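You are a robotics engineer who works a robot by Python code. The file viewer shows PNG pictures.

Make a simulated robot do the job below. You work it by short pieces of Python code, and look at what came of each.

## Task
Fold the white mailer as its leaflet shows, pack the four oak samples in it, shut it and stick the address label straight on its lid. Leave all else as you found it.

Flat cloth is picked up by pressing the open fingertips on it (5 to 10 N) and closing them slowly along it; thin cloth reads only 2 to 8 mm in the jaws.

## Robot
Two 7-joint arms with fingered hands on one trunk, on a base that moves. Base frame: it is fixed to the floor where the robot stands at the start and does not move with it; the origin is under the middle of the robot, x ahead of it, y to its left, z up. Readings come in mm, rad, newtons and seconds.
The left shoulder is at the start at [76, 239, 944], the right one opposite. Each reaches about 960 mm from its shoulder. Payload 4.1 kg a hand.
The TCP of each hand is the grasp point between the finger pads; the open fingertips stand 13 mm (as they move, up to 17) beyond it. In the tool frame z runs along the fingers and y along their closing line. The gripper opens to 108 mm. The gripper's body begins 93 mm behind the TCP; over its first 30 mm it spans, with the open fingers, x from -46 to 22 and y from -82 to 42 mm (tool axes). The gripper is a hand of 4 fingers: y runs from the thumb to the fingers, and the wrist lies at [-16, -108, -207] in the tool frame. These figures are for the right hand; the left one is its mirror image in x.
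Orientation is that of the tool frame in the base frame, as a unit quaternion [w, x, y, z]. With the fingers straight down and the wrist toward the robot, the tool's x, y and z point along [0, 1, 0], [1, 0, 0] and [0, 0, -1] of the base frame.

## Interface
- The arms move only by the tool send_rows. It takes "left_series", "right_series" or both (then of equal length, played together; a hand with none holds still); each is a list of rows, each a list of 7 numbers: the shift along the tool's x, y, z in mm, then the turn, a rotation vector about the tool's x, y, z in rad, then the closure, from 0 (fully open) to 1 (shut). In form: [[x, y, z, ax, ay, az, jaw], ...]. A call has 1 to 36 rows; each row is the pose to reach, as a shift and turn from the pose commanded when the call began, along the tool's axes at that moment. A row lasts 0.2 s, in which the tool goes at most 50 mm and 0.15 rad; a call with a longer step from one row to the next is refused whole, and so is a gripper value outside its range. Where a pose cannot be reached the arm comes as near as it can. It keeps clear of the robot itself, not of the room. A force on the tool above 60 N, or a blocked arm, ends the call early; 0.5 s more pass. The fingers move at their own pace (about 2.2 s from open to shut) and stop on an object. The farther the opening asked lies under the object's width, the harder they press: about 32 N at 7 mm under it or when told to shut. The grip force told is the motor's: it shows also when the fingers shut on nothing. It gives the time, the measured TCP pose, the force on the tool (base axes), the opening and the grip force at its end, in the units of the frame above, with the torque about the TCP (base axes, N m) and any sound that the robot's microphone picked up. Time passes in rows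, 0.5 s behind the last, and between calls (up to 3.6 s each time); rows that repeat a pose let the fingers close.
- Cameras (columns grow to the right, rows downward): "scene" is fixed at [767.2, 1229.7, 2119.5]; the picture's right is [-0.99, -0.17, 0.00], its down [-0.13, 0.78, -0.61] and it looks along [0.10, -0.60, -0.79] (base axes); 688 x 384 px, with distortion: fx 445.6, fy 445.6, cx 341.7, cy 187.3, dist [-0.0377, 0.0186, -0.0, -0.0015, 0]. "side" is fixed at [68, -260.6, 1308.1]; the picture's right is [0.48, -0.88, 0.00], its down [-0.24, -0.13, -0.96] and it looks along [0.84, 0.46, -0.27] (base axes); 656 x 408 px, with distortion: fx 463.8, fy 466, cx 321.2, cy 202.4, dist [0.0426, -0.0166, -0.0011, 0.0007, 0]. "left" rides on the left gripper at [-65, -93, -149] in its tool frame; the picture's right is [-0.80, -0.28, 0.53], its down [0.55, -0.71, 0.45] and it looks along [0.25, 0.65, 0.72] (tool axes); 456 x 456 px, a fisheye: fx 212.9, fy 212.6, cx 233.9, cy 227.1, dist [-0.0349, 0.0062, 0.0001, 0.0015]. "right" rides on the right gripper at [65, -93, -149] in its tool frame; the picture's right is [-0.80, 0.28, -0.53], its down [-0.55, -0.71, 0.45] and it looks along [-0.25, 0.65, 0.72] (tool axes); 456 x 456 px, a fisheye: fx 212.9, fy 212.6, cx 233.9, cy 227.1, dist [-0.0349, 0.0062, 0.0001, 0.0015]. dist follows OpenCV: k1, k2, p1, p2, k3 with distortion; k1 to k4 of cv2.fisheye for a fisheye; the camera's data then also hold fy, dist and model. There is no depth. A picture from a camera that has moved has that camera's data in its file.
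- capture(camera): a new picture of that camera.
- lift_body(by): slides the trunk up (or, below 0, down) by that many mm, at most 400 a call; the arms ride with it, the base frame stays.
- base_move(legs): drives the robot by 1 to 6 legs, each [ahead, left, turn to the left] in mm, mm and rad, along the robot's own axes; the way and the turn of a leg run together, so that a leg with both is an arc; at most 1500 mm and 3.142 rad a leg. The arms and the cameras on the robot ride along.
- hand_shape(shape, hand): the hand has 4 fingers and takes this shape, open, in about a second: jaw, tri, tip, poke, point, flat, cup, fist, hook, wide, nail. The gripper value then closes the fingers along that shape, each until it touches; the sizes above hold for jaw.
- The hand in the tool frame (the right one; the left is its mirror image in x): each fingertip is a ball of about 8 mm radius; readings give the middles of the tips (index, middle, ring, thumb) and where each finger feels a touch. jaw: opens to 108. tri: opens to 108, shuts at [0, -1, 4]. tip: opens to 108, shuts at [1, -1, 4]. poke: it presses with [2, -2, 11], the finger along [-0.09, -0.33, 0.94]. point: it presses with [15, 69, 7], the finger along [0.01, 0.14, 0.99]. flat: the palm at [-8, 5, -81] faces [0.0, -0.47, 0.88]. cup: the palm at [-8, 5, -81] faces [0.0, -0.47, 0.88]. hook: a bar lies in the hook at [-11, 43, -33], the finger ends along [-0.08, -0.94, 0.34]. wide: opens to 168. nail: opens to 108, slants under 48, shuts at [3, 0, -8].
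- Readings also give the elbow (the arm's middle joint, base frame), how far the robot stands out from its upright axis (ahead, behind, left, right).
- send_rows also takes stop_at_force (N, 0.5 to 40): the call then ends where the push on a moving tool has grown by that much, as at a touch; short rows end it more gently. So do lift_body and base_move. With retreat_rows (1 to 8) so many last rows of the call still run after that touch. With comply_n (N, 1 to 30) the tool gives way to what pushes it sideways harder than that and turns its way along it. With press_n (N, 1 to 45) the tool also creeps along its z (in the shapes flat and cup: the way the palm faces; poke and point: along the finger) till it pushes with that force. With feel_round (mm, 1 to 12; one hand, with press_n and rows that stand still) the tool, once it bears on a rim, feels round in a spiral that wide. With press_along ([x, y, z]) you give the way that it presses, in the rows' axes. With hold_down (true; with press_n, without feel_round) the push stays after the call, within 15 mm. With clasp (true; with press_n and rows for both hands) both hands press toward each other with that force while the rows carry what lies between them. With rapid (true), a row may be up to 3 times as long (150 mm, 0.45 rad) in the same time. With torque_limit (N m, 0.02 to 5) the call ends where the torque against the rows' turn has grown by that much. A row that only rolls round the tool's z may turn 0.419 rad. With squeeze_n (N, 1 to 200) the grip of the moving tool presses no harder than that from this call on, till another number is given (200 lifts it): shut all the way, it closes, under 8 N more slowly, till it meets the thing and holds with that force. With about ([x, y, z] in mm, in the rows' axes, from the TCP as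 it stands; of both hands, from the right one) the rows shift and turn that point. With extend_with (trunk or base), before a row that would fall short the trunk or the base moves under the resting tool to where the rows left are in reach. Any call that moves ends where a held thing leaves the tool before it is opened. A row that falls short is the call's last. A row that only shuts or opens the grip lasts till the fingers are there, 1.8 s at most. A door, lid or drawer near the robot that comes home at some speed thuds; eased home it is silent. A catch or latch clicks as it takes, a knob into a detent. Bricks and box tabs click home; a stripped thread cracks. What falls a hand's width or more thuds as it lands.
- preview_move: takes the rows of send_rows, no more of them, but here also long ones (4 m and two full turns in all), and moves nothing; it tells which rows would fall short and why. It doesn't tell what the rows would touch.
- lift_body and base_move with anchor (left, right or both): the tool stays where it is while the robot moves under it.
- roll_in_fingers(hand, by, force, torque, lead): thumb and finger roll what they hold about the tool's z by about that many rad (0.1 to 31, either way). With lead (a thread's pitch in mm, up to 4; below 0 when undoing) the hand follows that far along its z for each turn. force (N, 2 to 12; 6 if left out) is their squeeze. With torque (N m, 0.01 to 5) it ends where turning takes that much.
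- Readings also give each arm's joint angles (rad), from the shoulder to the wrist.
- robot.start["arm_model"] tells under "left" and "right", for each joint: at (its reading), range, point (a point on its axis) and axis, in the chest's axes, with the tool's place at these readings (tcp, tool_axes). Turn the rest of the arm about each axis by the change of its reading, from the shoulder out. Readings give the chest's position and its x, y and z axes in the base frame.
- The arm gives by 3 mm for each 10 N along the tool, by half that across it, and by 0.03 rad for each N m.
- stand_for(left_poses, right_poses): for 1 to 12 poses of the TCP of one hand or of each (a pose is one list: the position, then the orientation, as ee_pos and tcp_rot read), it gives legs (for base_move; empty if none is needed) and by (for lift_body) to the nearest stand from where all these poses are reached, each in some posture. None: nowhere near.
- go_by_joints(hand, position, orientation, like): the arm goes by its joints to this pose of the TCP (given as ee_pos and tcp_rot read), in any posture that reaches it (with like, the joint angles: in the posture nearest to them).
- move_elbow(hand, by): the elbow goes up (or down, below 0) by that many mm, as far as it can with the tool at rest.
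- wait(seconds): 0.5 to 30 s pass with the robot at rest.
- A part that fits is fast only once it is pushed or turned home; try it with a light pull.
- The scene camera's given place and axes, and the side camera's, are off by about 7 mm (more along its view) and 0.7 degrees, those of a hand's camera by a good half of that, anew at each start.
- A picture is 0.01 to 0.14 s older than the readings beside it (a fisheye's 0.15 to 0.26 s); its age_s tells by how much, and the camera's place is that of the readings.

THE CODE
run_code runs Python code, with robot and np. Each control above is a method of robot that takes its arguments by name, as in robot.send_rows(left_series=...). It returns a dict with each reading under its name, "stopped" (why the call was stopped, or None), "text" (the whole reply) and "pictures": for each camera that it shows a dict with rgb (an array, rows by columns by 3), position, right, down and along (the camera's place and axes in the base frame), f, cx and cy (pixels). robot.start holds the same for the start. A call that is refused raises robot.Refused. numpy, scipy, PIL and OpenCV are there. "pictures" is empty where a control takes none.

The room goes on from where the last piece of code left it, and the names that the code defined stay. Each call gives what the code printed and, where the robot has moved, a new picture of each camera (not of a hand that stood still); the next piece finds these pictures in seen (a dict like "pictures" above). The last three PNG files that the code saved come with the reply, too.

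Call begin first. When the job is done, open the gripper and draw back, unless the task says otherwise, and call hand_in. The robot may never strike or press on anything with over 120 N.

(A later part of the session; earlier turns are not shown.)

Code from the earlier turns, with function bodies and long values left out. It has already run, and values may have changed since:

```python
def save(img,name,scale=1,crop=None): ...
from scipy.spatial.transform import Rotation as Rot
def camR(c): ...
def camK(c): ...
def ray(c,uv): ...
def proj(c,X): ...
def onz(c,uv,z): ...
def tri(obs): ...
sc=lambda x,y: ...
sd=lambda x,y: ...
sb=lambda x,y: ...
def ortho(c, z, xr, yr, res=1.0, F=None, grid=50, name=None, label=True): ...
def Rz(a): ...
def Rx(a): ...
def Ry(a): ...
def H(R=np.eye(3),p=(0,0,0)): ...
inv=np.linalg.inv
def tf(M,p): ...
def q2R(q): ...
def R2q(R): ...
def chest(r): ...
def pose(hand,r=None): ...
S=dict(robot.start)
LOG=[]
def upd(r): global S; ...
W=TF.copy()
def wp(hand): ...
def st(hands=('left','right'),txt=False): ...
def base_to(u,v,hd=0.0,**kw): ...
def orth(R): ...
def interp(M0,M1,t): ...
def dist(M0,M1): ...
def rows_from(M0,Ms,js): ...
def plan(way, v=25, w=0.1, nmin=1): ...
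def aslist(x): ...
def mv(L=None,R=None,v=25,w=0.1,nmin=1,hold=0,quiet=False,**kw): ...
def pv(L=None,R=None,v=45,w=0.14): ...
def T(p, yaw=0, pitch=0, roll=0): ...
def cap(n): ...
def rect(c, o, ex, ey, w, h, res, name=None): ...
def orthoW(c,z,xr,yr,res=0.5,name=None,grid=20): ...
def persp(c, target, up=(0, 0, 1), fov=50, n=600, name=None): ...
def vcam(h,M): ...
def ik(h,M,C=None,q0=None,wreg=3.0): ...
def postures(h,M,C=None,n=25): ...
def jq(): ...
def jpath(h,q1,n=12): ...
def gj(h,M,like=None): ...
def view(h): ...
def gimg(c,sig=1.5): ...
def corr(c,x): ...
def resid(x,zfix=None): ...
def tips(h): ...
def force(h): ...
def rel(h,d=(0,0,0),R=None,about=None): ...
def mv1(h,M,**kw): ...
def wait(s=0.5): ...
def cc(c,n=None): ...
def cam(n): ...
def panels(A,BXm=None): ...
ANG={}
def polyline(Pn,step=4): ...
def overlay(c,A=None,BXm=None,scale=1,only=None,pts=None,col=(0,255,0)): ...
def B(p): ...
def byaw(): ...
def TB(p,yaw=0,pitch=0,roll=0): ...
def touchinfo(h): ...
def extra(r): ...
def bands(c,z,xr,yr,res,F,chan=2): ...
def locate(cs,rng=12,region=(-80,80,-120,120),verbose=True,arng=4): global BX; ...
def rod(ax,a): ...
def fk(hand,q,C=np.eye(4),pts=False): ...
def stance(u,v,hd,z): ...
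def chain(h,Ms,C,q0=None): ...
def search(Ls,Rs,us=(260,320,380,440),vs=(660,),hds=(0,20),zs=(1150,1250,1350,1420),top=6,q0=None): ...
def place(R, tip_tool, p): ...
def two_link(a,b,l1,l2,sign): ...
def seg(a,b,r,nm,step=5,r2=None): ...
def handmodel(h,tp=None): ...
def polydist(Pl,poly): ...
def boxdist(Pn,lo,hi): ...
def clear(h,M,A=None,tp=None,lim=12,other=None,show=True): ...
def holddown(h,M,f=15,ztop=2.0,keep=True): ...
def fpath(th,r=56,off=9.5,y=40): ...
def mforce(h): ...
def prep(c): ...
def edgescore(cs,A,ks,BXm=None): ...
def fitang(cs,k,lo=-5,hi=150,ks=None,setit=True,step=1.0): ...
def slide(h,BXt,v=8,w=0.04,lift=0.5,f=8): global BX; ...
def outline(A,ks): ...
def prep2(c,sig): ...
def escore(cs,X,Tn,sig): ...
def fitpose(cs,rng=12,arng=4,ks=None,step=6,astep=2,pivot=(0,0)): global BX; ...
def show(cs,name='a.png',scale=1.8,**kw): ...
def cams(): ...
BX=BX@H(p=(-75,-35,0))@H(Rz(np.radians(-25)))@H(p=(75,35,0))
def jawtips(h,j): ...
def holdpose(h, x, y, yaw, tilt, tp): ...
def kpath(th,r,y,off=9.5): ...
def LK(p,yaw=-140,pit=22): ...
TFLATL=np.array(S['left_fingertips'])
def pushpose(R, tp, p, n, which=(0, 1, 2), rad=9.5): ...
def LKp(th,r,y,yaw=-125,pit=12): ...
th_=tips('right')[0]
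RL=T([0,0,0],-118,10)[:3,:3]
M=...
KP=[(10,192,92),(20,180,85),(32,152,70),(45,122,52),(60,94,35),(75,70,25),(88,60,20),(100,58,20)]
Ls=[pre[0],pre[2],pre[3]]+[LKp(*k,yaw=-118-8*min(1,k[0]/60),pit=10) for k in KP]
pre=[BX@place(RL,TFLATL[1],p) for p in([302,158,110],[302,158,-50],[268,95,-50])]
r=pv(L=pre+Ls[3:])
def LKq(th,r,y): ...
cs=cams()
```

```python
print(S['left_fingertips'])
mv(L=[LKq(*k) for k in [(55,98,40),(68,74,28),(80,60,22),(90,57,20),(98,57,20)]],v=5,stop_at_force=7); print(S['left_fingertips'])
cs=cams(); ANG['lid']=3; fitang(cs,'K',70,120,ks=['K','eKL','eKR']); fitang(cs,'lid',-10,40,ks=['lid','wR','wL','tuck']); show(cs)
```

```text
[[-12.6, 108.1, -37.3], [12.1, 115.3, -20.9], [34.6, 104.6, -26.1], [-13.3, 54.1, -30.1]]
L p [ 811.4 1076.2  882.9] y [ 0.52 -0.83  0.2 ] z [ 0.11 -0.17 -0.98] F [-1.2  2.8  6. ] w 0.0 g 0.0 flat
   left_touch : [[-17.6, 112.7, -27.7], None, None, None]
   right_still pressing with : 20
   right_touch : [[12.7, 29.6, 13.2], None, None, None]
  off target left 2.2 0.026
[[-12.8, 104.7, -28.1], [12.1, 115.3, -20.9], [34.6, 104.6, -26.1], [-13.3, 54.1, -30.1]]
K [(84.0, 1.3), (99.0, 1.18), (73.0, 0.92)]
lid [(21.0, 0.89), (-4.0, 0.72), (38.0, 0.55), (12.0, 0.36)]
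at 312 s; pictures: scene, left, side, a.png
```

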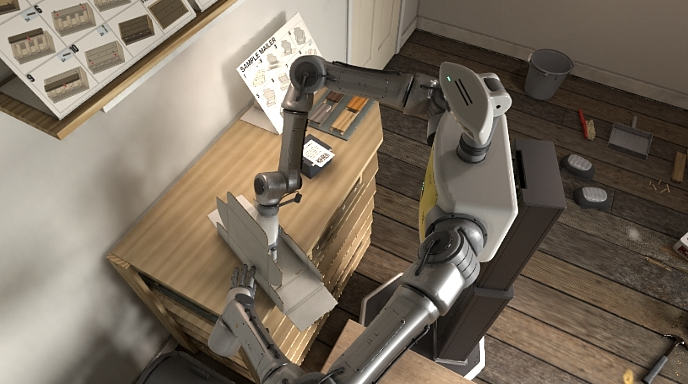

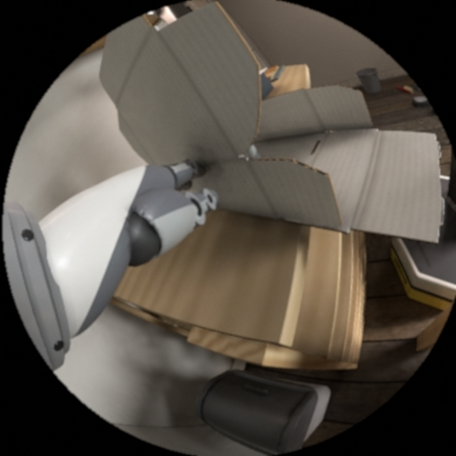

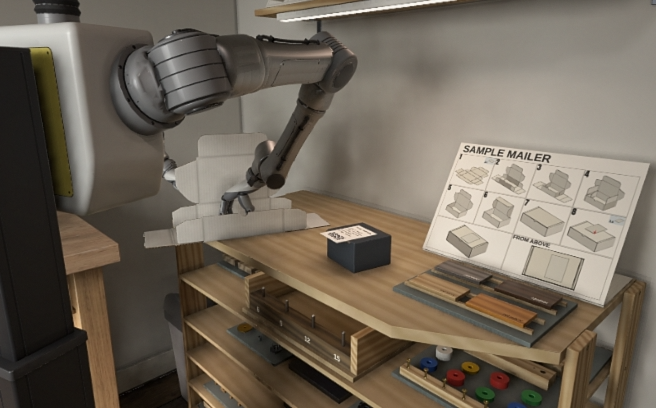

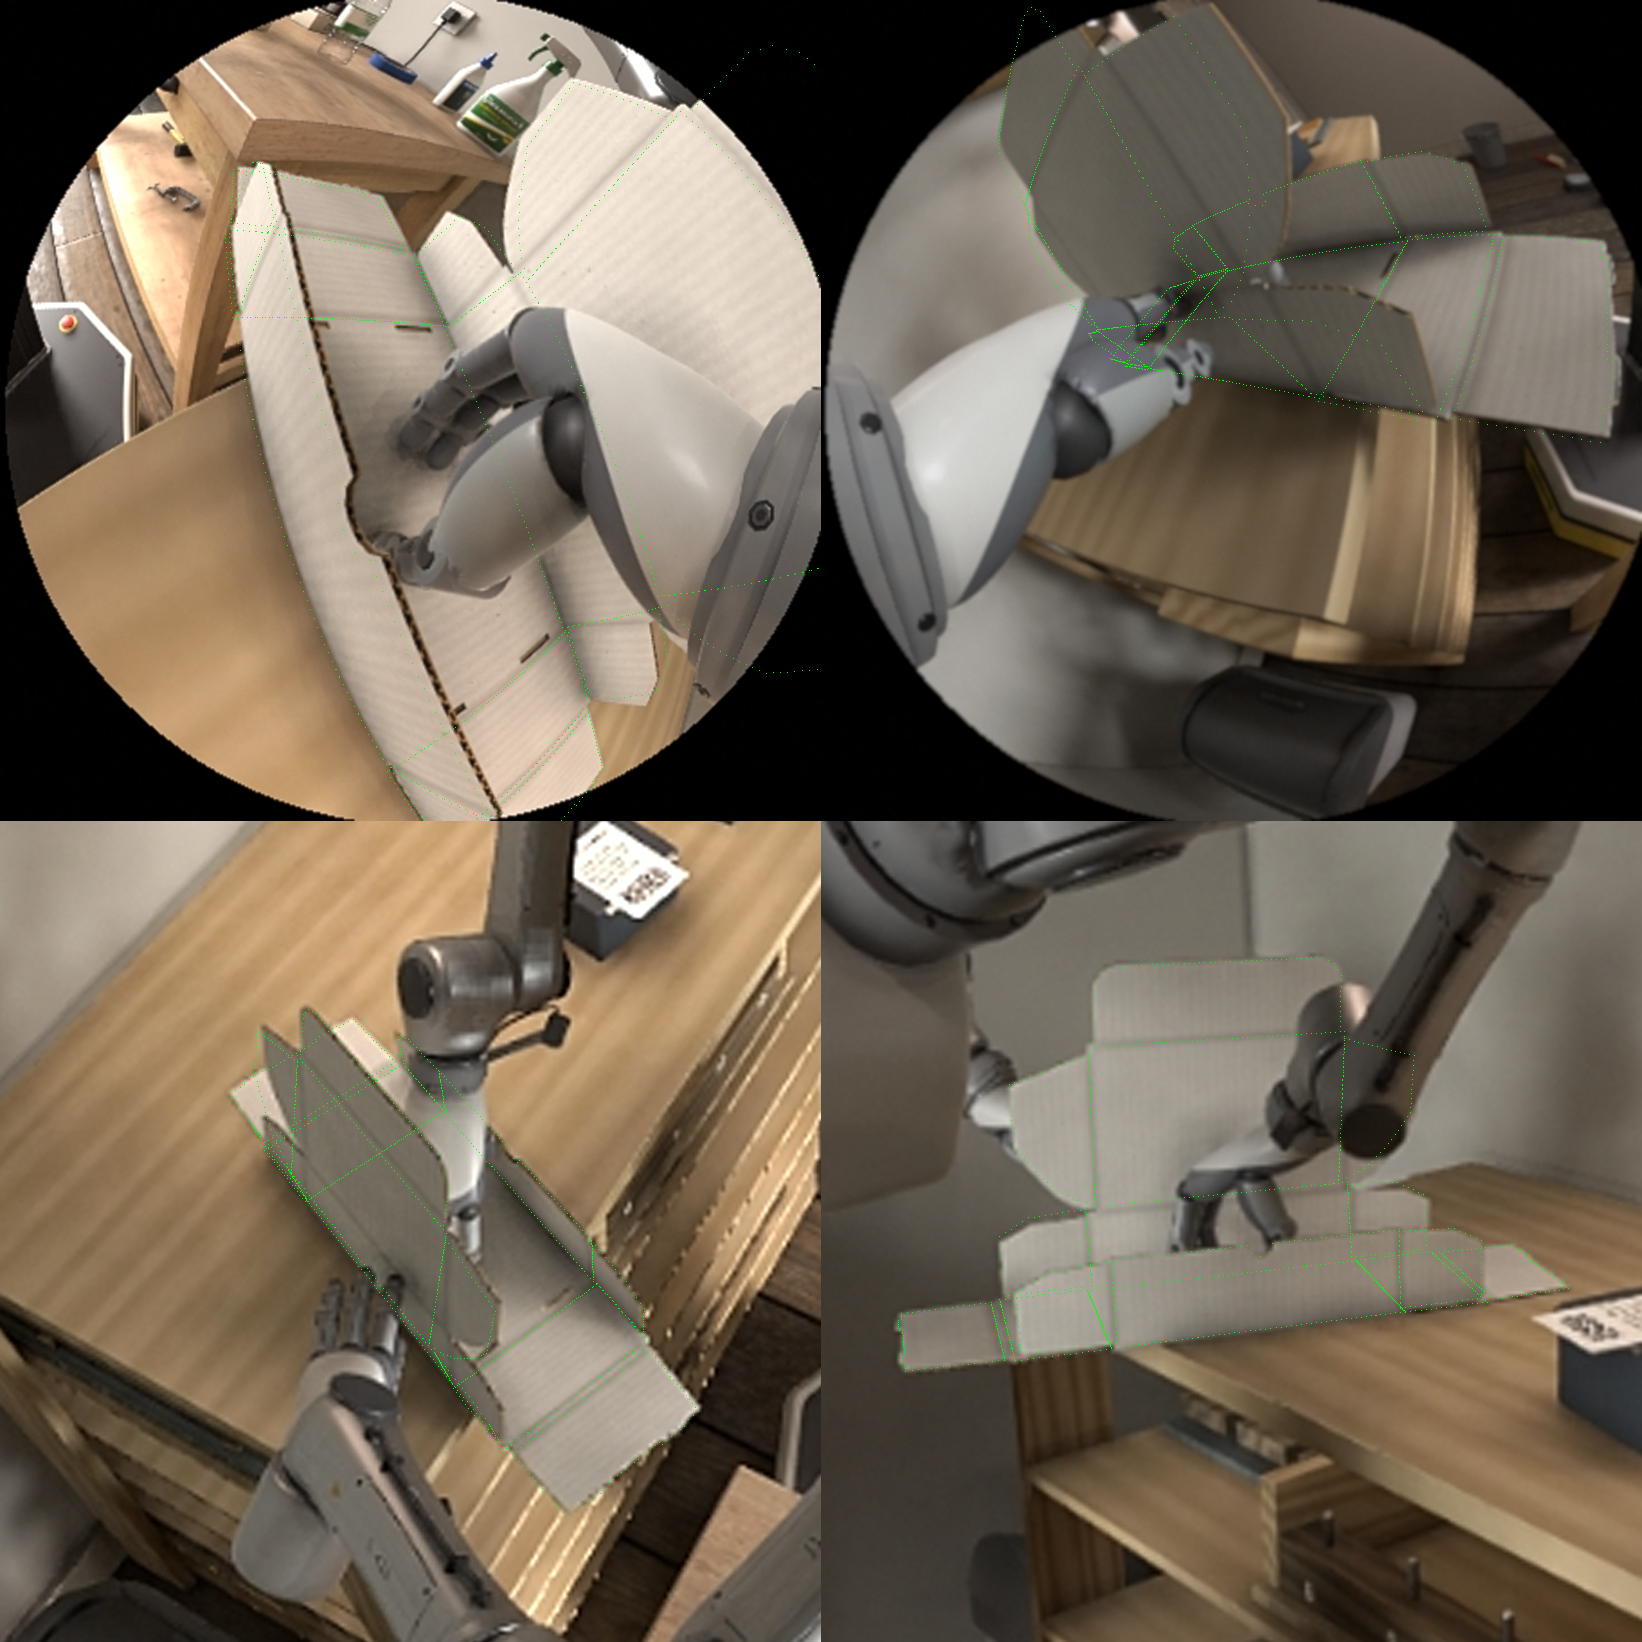

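```python
ANG.update(K=99,lid=2,wL=0); fitang(cs,'K',92,120); fitang(cs,'lid',-10,20,ks=['lid','wR','wL','tuck'])
def touches(h):
    t=LOG[-1].get(h+'_touch') or []
    return [None if p is None else tf(inv(BX)@wp(h),p).round(1) for p in t]
print(touches('left'),tf(inv(BX),tips('left')),force('left')@BX[:3,:3],S['left_moment'])
persp(cs[1],B([80,40,55]),fov=40,name='b.png')
mv(L=[LKq(*k) for k in [(90,60,20),(75,62,20),(60,66,20)]]+[LKq(50,80,20)],v=6,stop_at_force=7); print(S['left_fingertips'])
cs=cams(); fitang(cs,'K',50,99); fitang(cs,'lid',-10,20,ks=['lid','wR','wL','tuck']); fitang(cs,'K',50,99); show(cs)
```

```text
K [(99.0, 1.25)]
lid [(2.0, 1.29)]
[array([65. , 43.2, 71.2]), None, None, None] [[ 73.542  46.704  70.016]
 [ 86.528  22.376  65.148]
 [111.45   18.234  68.232]
 [102.944  87.151  62.01 ]] [2.121 2.143 6.   ] [-0.75, -0.1, -0.01]
L p [ 820.3 1093.5  879.1] y [ 0.52 -0.83  0.21] z [ 0.11 -0.18 -0.98] F [ 0.7  0.8 -1.6] w 103.6 g 0.0 flat
STOPPED: stopped in row 6 (left hand): the force on the tool changed by as much as was asked; the commanded pose now lies on the row's line, as far along as the tool got
   left_touch : [[-13.2, 99.1, -22.2], None, None, None]
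   right_still pressing with : 20
   right_touch : [[13.4, 30.5, 11.8], None, None, [0.7, -33.2, 12.5]]
  off target left 35.2 0.047
[[-8.1, 92.9, -16.1], [12.1, 115.3, -20.9], [34.6, 104.6, -26.1], [-13.3, 54.1, -30.1]]
K [(75.0, 1.29), (80.0, 1.24), (89.0, 0.73)]
lid [(2.0, 1.22), (-3.0, 1.12)]
K [(75.0, 1.29), (80.0, 1.24), (89.0, 0.73)]
at 314 s; pictures: scene, left, side, b.png, a.png
```

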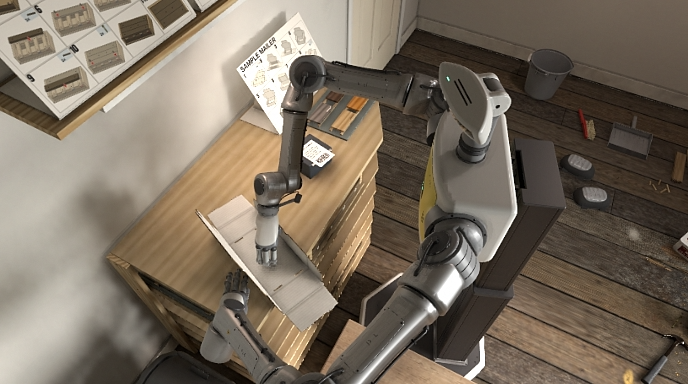

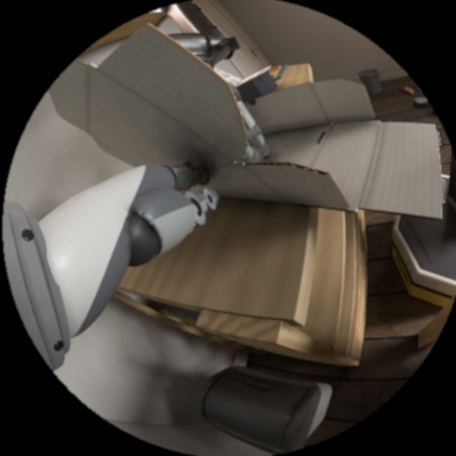

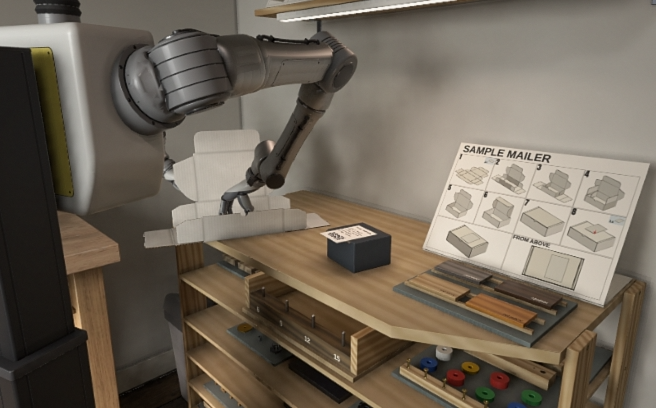

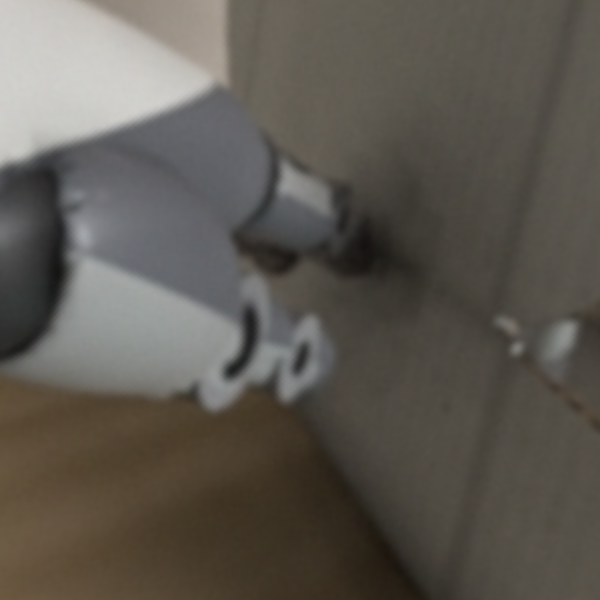

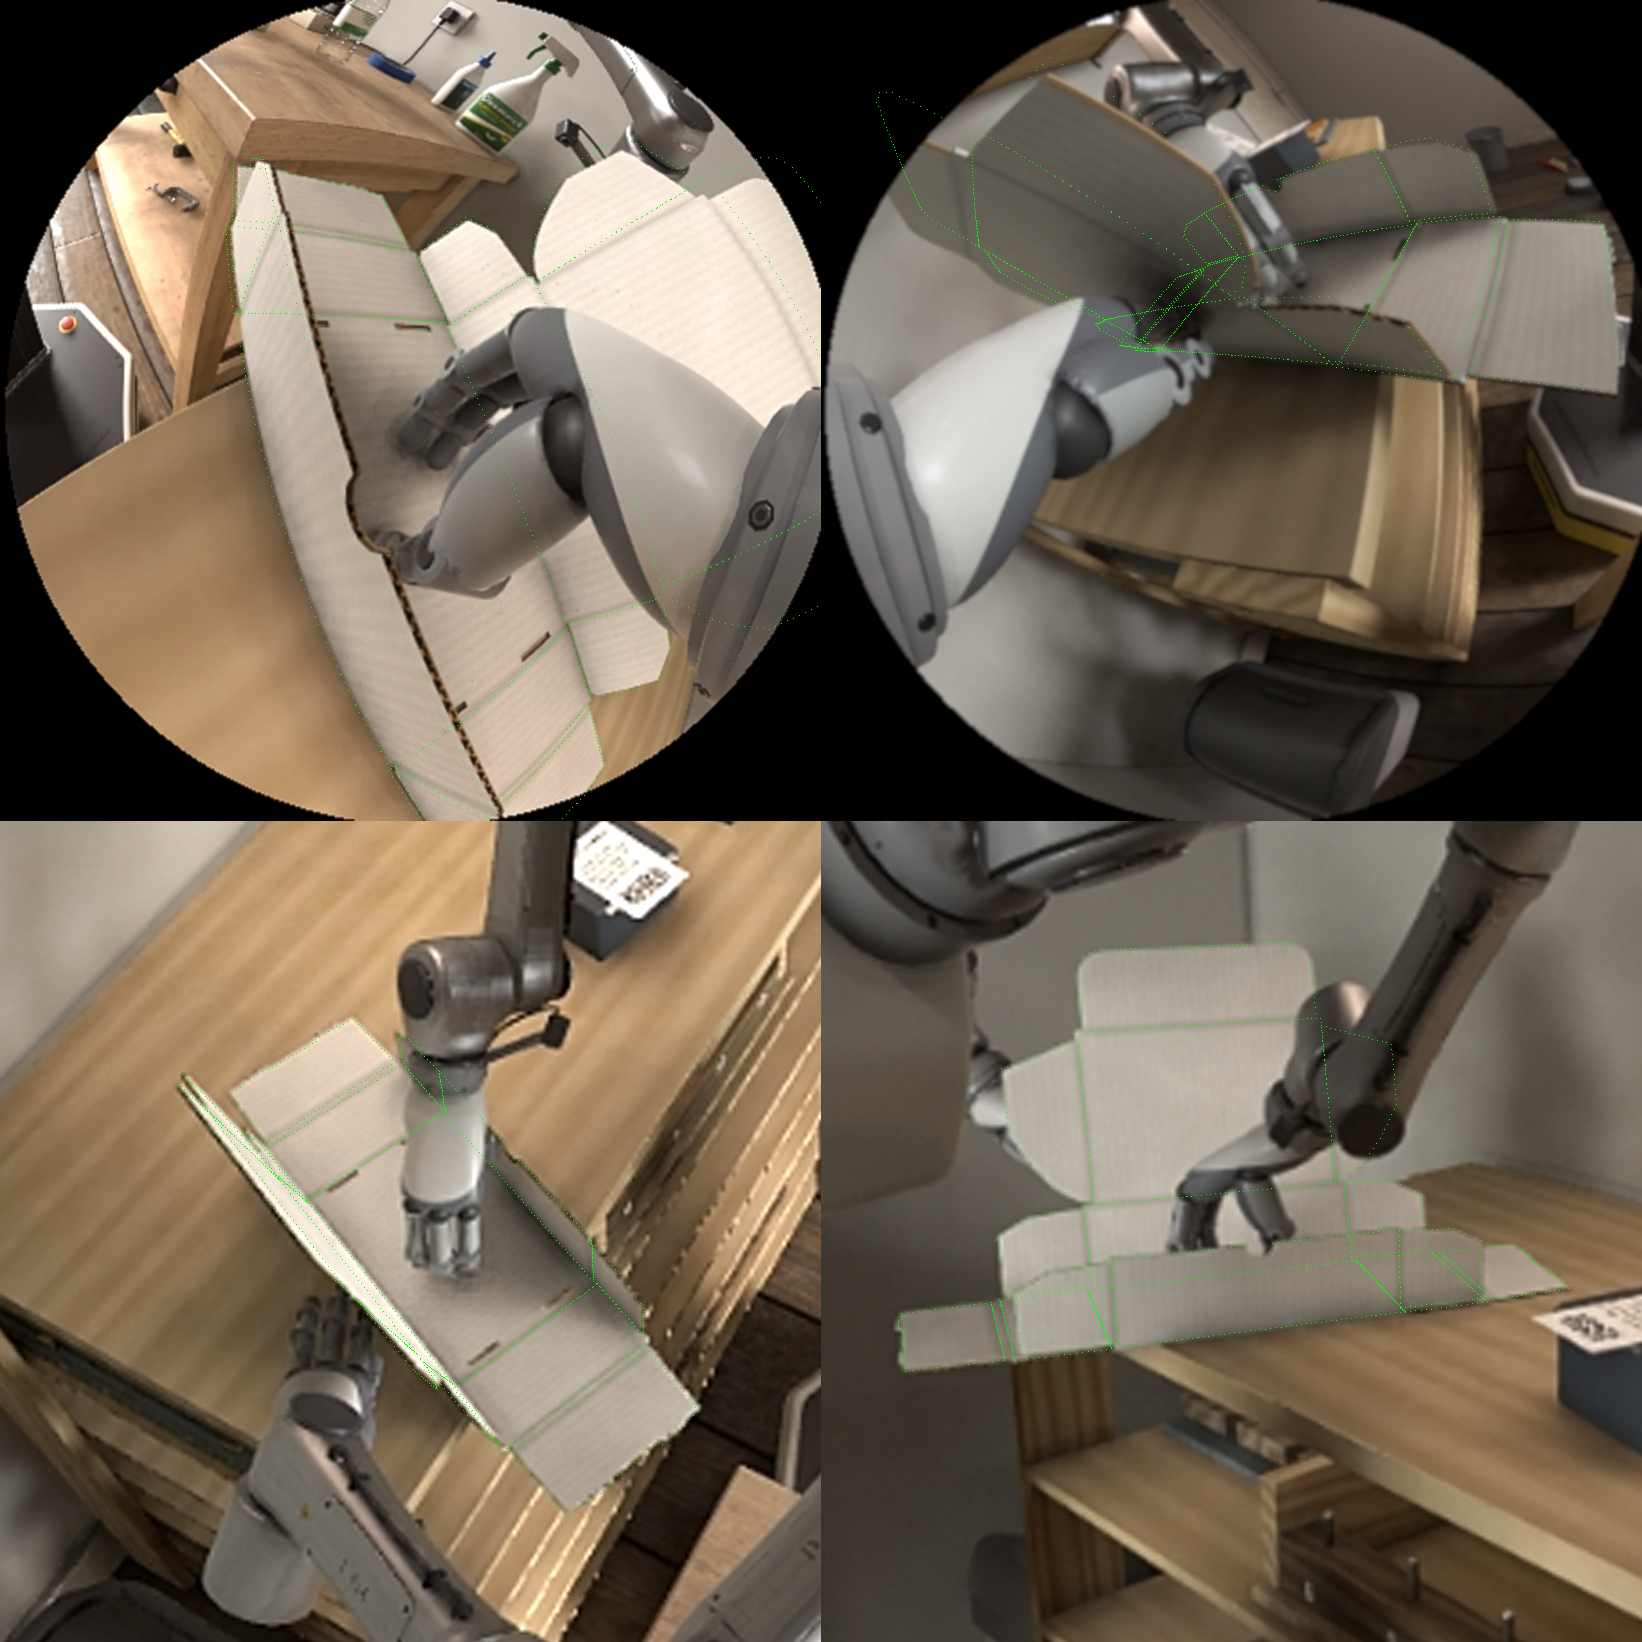

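```python
print(touches('left'),tf(inv(BX),tips('left')))
mv(L=rel('left',BX[:3,:3]@[25,5,0]),v=5,stop_at_force=5); print(S['left_fingertips'])
mv(L=rel('left',BX[:3,:3]@[30,15,10]),v=8,stop_at_force=5); wait(1); print(S['left_fingertips'])
cs=cams(); ANG['lid']=0; fitang(cs,'K',50,99); fitang(cs,'lid',-10,20,ks=['lid','wR','wL','tuck']); fitang(cs,'K',50,99); show(cs)
```

```text
[array([95.8, 48.6, 60.5]), None, None, None] [[102.737  49.429  53.2  ]
 [106.58   20.587  62.485]
 [131.546  16.496  65.267]
 [122.858  85.372  58.841]]
L p [ 825.3 1120.3  879.2] y [ 0.52 -0.83  0.2 ] z [ 0.1  -0.17 -0.98] F [-0.7 -0.5 -0.9] w 0.0 g 0.1 flat
   left_touch : [[-17.5, 112.6, -24.9], None, None, None]
   right_still pressing with : 20
   right_touch : [[13.0, 30.9, 12.0], None, None, [0.7, -34.7, 13.8]]
[[-13.3, 103.6, -25.9], [12.1, 115.3, -20.9], [34.6, 104.6, -26.1], [-13.3, 54.1, -30.1]]
L p [ 822.4 1153.   888.2] y [ 0.52 -0.83  0.2 ] z [ 0.1  -0.17 -0.98] F [0.7 0.8 0.4] w 0.0 g 0.0 flat
   right_still pressing with : 20
   right_touch : [[12.7, 29.7, 12.7], None, None, [0.8, -32.9, 13.3]]
[[-12.8, 104.1, -26.8], [12.1, 115.3, -20.9], [34.6, 104.6, -26.1], [-13.3, 54.1, -30.1]]
K [(59.0, 1.67), (81.0, 1.06), (97.0, 0.55)]
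lid [(0.0, 1.78)]
K [(59.0, 1.67), (81.0, 1.06), (97.0, 0.55)]
at 319 s; pictures: scene, left, side, a.png
```

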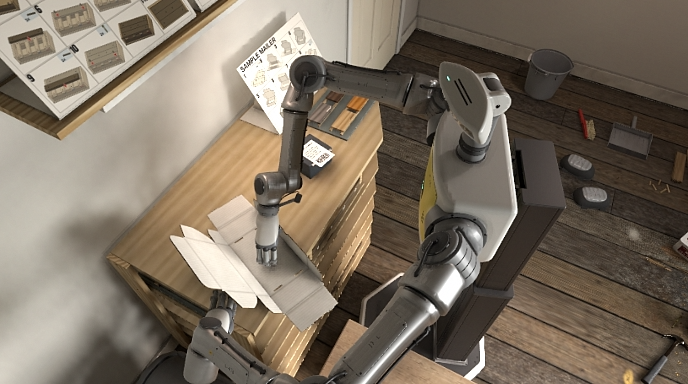

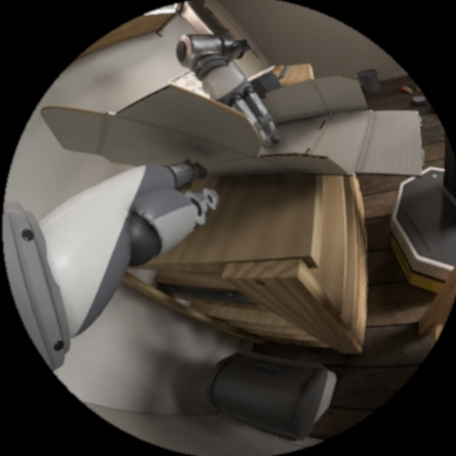

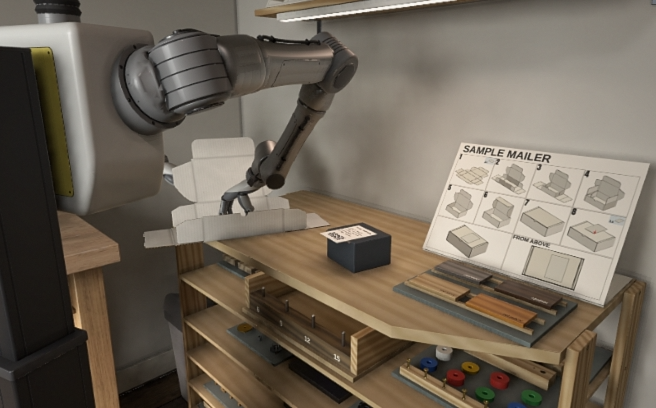

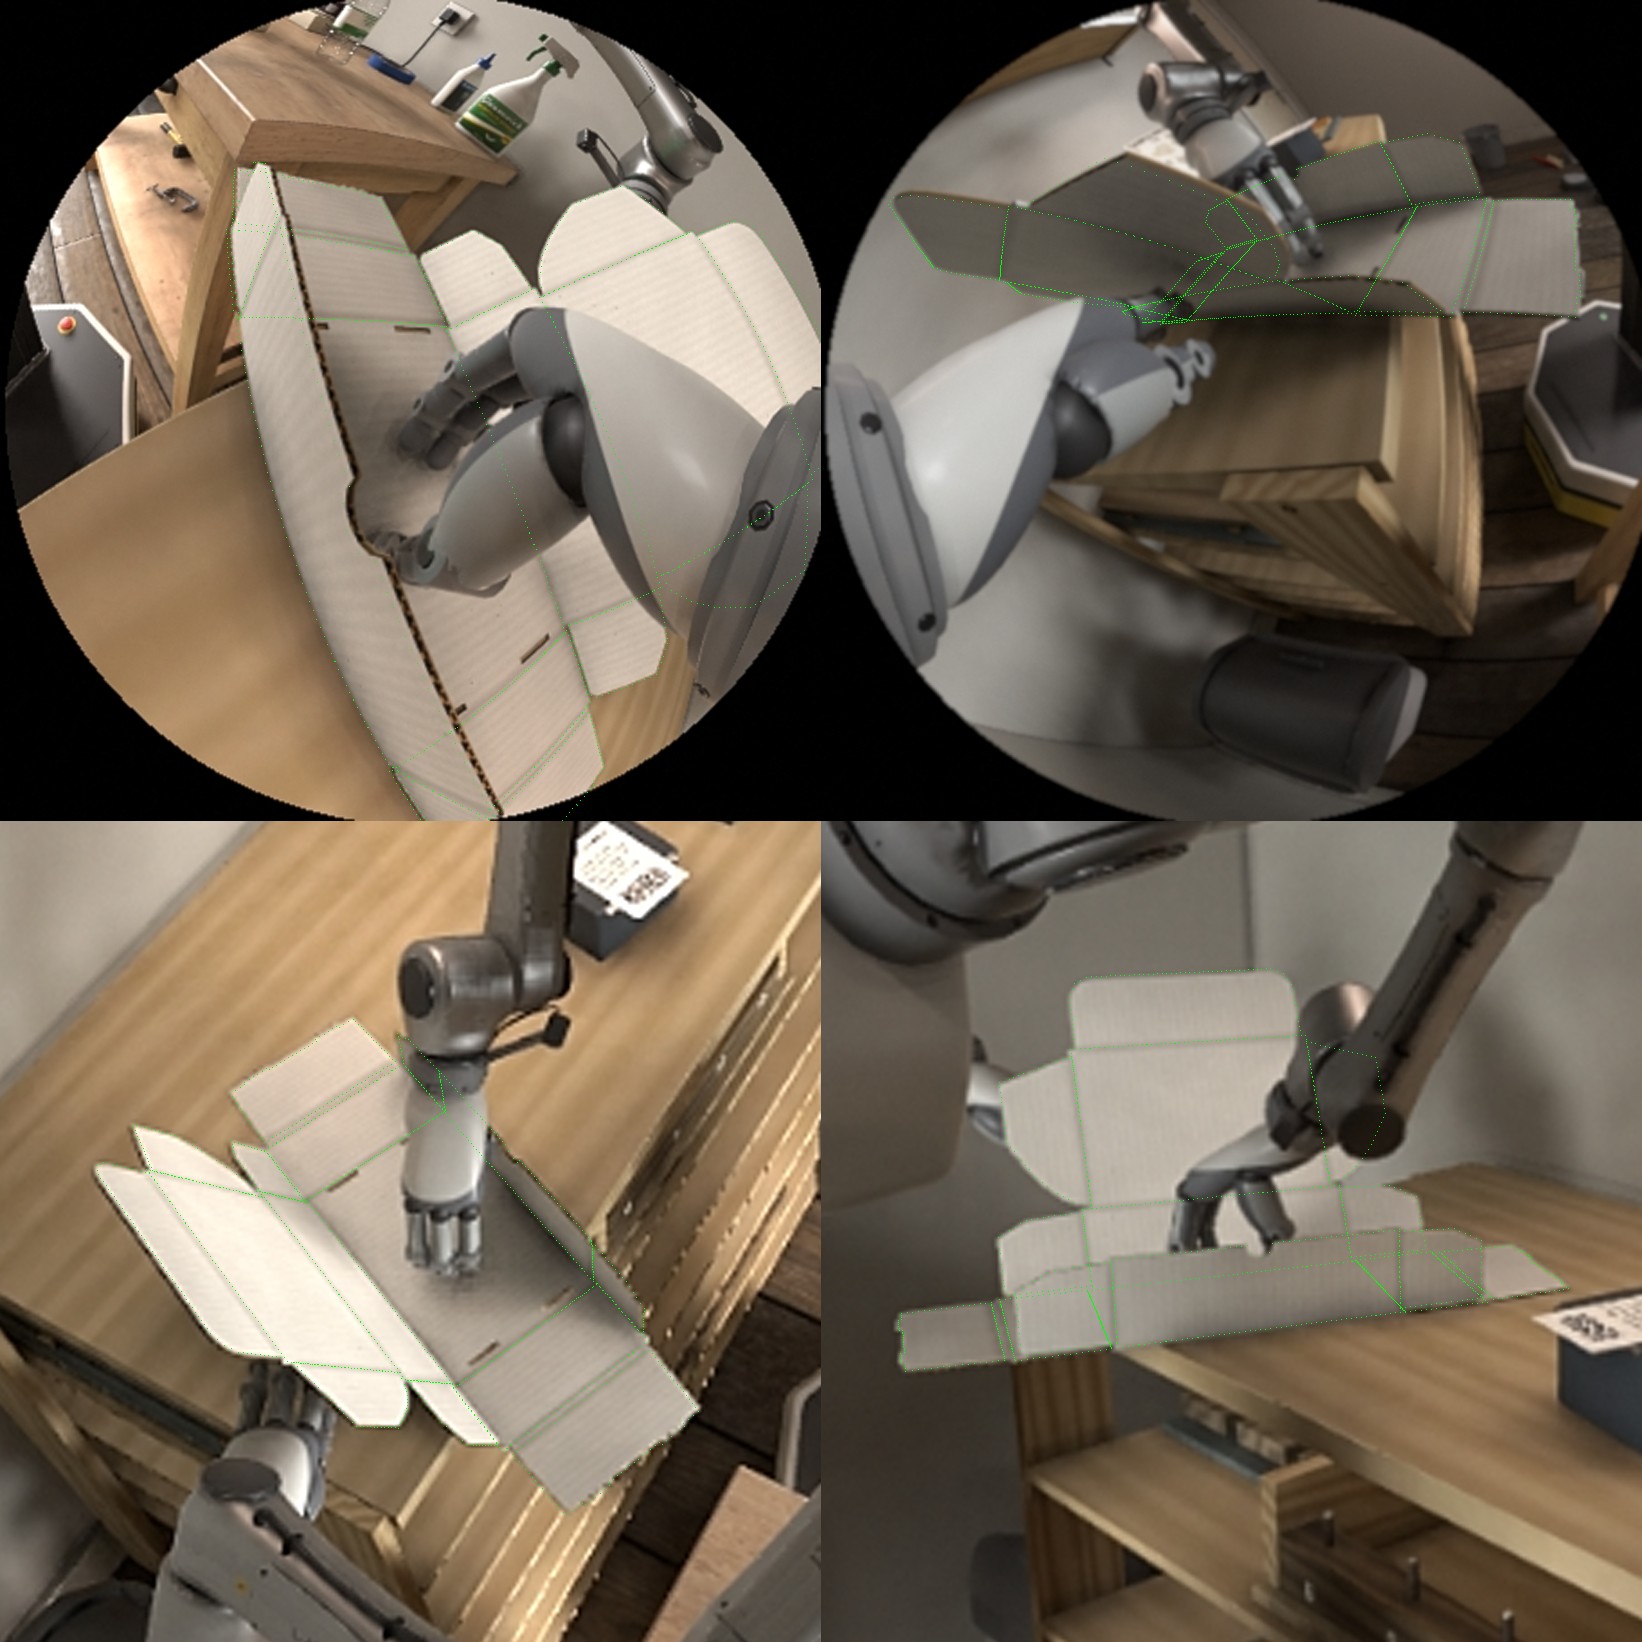

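```python
tp=jawtips('right',0.1); A2={**ANG,'K':130,'lid':3}
Mh=holdpose('right',0,-222,8,-2,tp); clear('right',Mh,A2,tp,lim=25); print(tf(inv(BX)@Mh,tp))
def Kidx(th,r,y,yaw=-142,pit=5,i=0):
    R=T([0,0,0],yaw,pit)[:3,:3]; return BX@place(R,TFLATL[i],kpath(th,r,y,10))
for th in(59,75,100,128): clear('left',Kidx(th,50,-45),{**ANG,'K':th},TFLATL,lim=15,other=(Mh,tp))
Ls=[Kidx(th,50,-45) for th in (50,90,128)]
for q,e,m,ps in chain('left',Ls,chest(S))+chain('right',[Mh],chest(S)): print(q.round(2),round(m,2),round(e,1),ps[3].round(0),ps[5].round(0))
```

```text
r {'idx-eKR': 13.6, 'idx-oR': 13.2, 'idx-sR': 7.3, 'mid-sR': 24.3, 'ring-iR': 6.7, 'thumb-iR': 0.4, 'idx-iR': 1.2, 'mid-iR': 2.4, 'ring-table': 8.8, 'thumb-table': 2.5, 'idx-table': 3.3, 'mid-table': 4.5}
[[  54.266 -205.704   11.268]
 [  57.315 -224.313   12.507]
 [  60.457 -241.371   16.755]
 [ -54.002 -235.866   10.5  ]]
l {'idx-K': 1.1, 'mid-K': 8.8, 'idx-lid': 6.9, 'mid-lid': 13.9}
l {'idx-K': 1.0, 'mid-K': 8.3, 'idx-lid': 10.9}
l {'idx-K': 1.0, 'mid-K': 6.4, 'idx-lid': 13.9}
l {'idx-K': 0.9, 'mid-K': 3.1, 'idx-lid': 13.9}
[ 0.91  0.63 -0.74  1.03  1.73 -1.33 -1.33] 0.68 0.0 [ 583. 1156. 1122.] [ 915. 1216. 1055.]
[ 0.88  0.68 -0.75  1.23  1.72 -1.29 -1.19] 0.72 0.0 [ 564. 1171. 1118.] [ 904. 1189. 1073.]
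[ 0.84  0.69 -0.77  1.36  1.69 -1.24 -1.1 ] 0.77 0.0 [ 551. 1175. 1109.] [ 892. 1158. 1069.]
[ 1.5   0.62 -2.25  1.24  0.36  0.17  1.43] 0.32 0.0 [ 897.  488. 1286.] [1056.  706. 1079.]
at 319 s; pictures: none, as the robot has not moved
```

```python
mv(R=rel('right',(0,0,90)),v=15); jq()
Mup=Mh.copy(); Mup[2,3]+=90
mv(R=(Mup,0.1),v=25); jq(); wait(0.5)
tp=np.array(S['right_fingertips']); print(tp)
Mh=holdpose('right',0,-222,8,-2,tp)
holddown('right',Mh,25); jq(); print(touches('right'),tf(inv(BX),tips('right')))
```

```text
R p [852.1 890.  958.3] y [-0.4   0.92 -0.01] z [ 0.05  0.01 -1.  ] F [0.8 0.4 0. ] w 42.0 g 0.0 jaw
  off target right 8.2 0.016
left [ 0.92  1.18 -1.18  1.53  2.29 -0.82 -1.29] elbow [ 446. 1269. 1225.]
right [ 1.86  0.55 -2.3   1.84  0.7   0.12  0.84] elbow [ 873.  544. 1410.]
chest [ 353.  653. 1278.]
R p [1073.   820.6  963.8] y [0.23 0.97 0.03] z [ 0.04  0.02 -1.  ] F [-0.3  1.  -0.1] w 94.7 g 0.2 jaw
left [ 0.92  1.18 -1.18  1.53  2.29 -0.82 -1.29] elbow [ 446. 1269. 1225.]
right [ 1.8   0.65 -2.43  1.5   0.92  0.17  1.05] elbow [ 883.  503. 1393.]
chest [ 352.  653. 1279.]
[[  9.   55.9   3.4]
 [ -8.5  56.3   4. ]
 [-28.1  56.2   0. ]
 [ -7.  -55.7   2.7]]
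R p [1076.4  822.   874.6] y [0.24 0.97 0.02] z [ 0.05  0.01 -1.  ] F [-3.  -1.4 25.5] w 96.9 g 0.1 jaw
   left_mean force : [-0.19, 0.25, 0.14]
   right_mean force : [-0.76, 1.03, 19.51]
   right_still pressing with : 25
   right_touch : [None, [-5.1, 56.5, 13.5], None, [-4.3, -65.0, 9.4]]
  off target right 3.5 0.006
left [ 0.92  1.18 -1.18  1.52  2.29 -0.82 -1.3 ] elbow [ 448. 1267. 1225.]
right [ 1.56  0.6  -2.3   1.34  0.89  0.1   0.96] elbow [ 897.  504. 1302.]
chest [ 348.  651. 1279.]
[None, array([  59.9, -221. ,    1.7]), None, array([ -60.7, -236. ,    2.8])] [[  57.2   -206.709   11.204]
 [  59.232 -225.825   11.214]
 [  62.232 -243.285   16.195]
 [ -53.66  -237.915    9.881]]
at 329 s; pictures: scene, right, side
```

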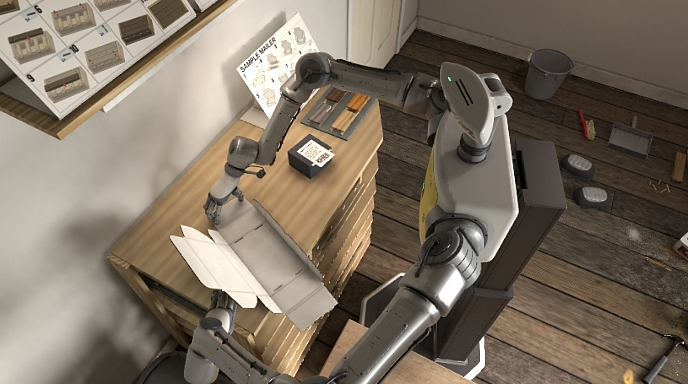

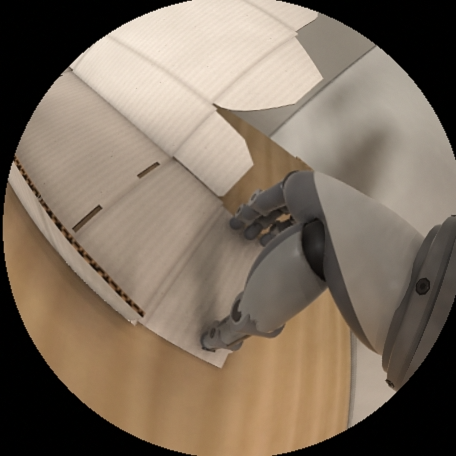

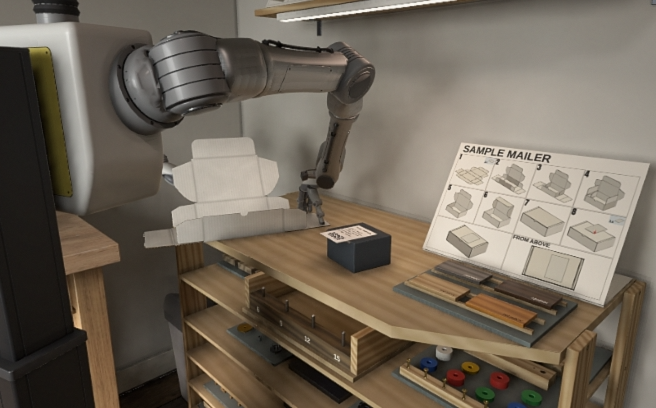

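```python
cs=cams(); fitpose(cs,rng=0,arng=0)
R_=T([0,0,0],-142,5)[:3,:3]
p0=BX@place(R_,TFLATL[0],[145,-45,40]); clear('left',p0,ANG,TFLATL,lim=20); clear('left',interp(wp('left'),p0,.5),ANG,TFLATL,lim=20)
mv(L=p0,v=12,stop_at_force=4)
mv(L=[Kidx(th,50,-45) for th in (55,68,80,92,104,114,122)],v=5,stop_at_force=8); print(touches('left'),S['left_fingertips'])
cs=cams(); ANG['lid']=3; fitang(cs,'K',100,140,ks=['K','eKL','eKR']); fitang(cs,'lid',-10,20,ks=['lid','wR','wL','tuck']); show(cs)
```

```text
fitpose [-1.2  1.3  0.8] score 1.637 -> BX [866.4 900.7] 69.19
l {}
l {}
L p [ 943.4 1121.6  865. ] y [ 0.3  -0.95  0.09] z [ 0.03 -0.08 -1.  ] F [ 0.   0.5 -0.2] w 0.0 g 0.0 flat
   right_still pressing with : 25
   right_touch : [None, [-4.9, 57.9, 13.6], None, [-3.5, -63.7, 9.6]]
L p [ 911.1 1037.8  875.3] y [ 0.3  -0.95  0.09] z [ 0.02 -0.09 -1.  ] F [1.2 2.8 0.5] w 103.9 g 0.1 flat
   left_touch : [[-18.1, 113.9, -28.9], None, None, None]
   right_still pressing with : 25
   right_touch : [[8.8, 55.0, 11.0], [-3.9, 54.2, 12.4], None, [-4.0, -66.1, 8.7]]
[array([ 45.9, -47.2,  53.9]), None, None, None] [[-12.6, 106.3, -32.7], [12.1, 115.3, -20.9], [34.6, 104.6, -26.1], [-13.3, 54.1, -30.1]]
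K [(119.0, 0.99), (139.0, 0.82)]
lid [(-3.0, 1.13), (17.0, 0.38)]
at 340 s; pictures: scene, left, side, a.png
```

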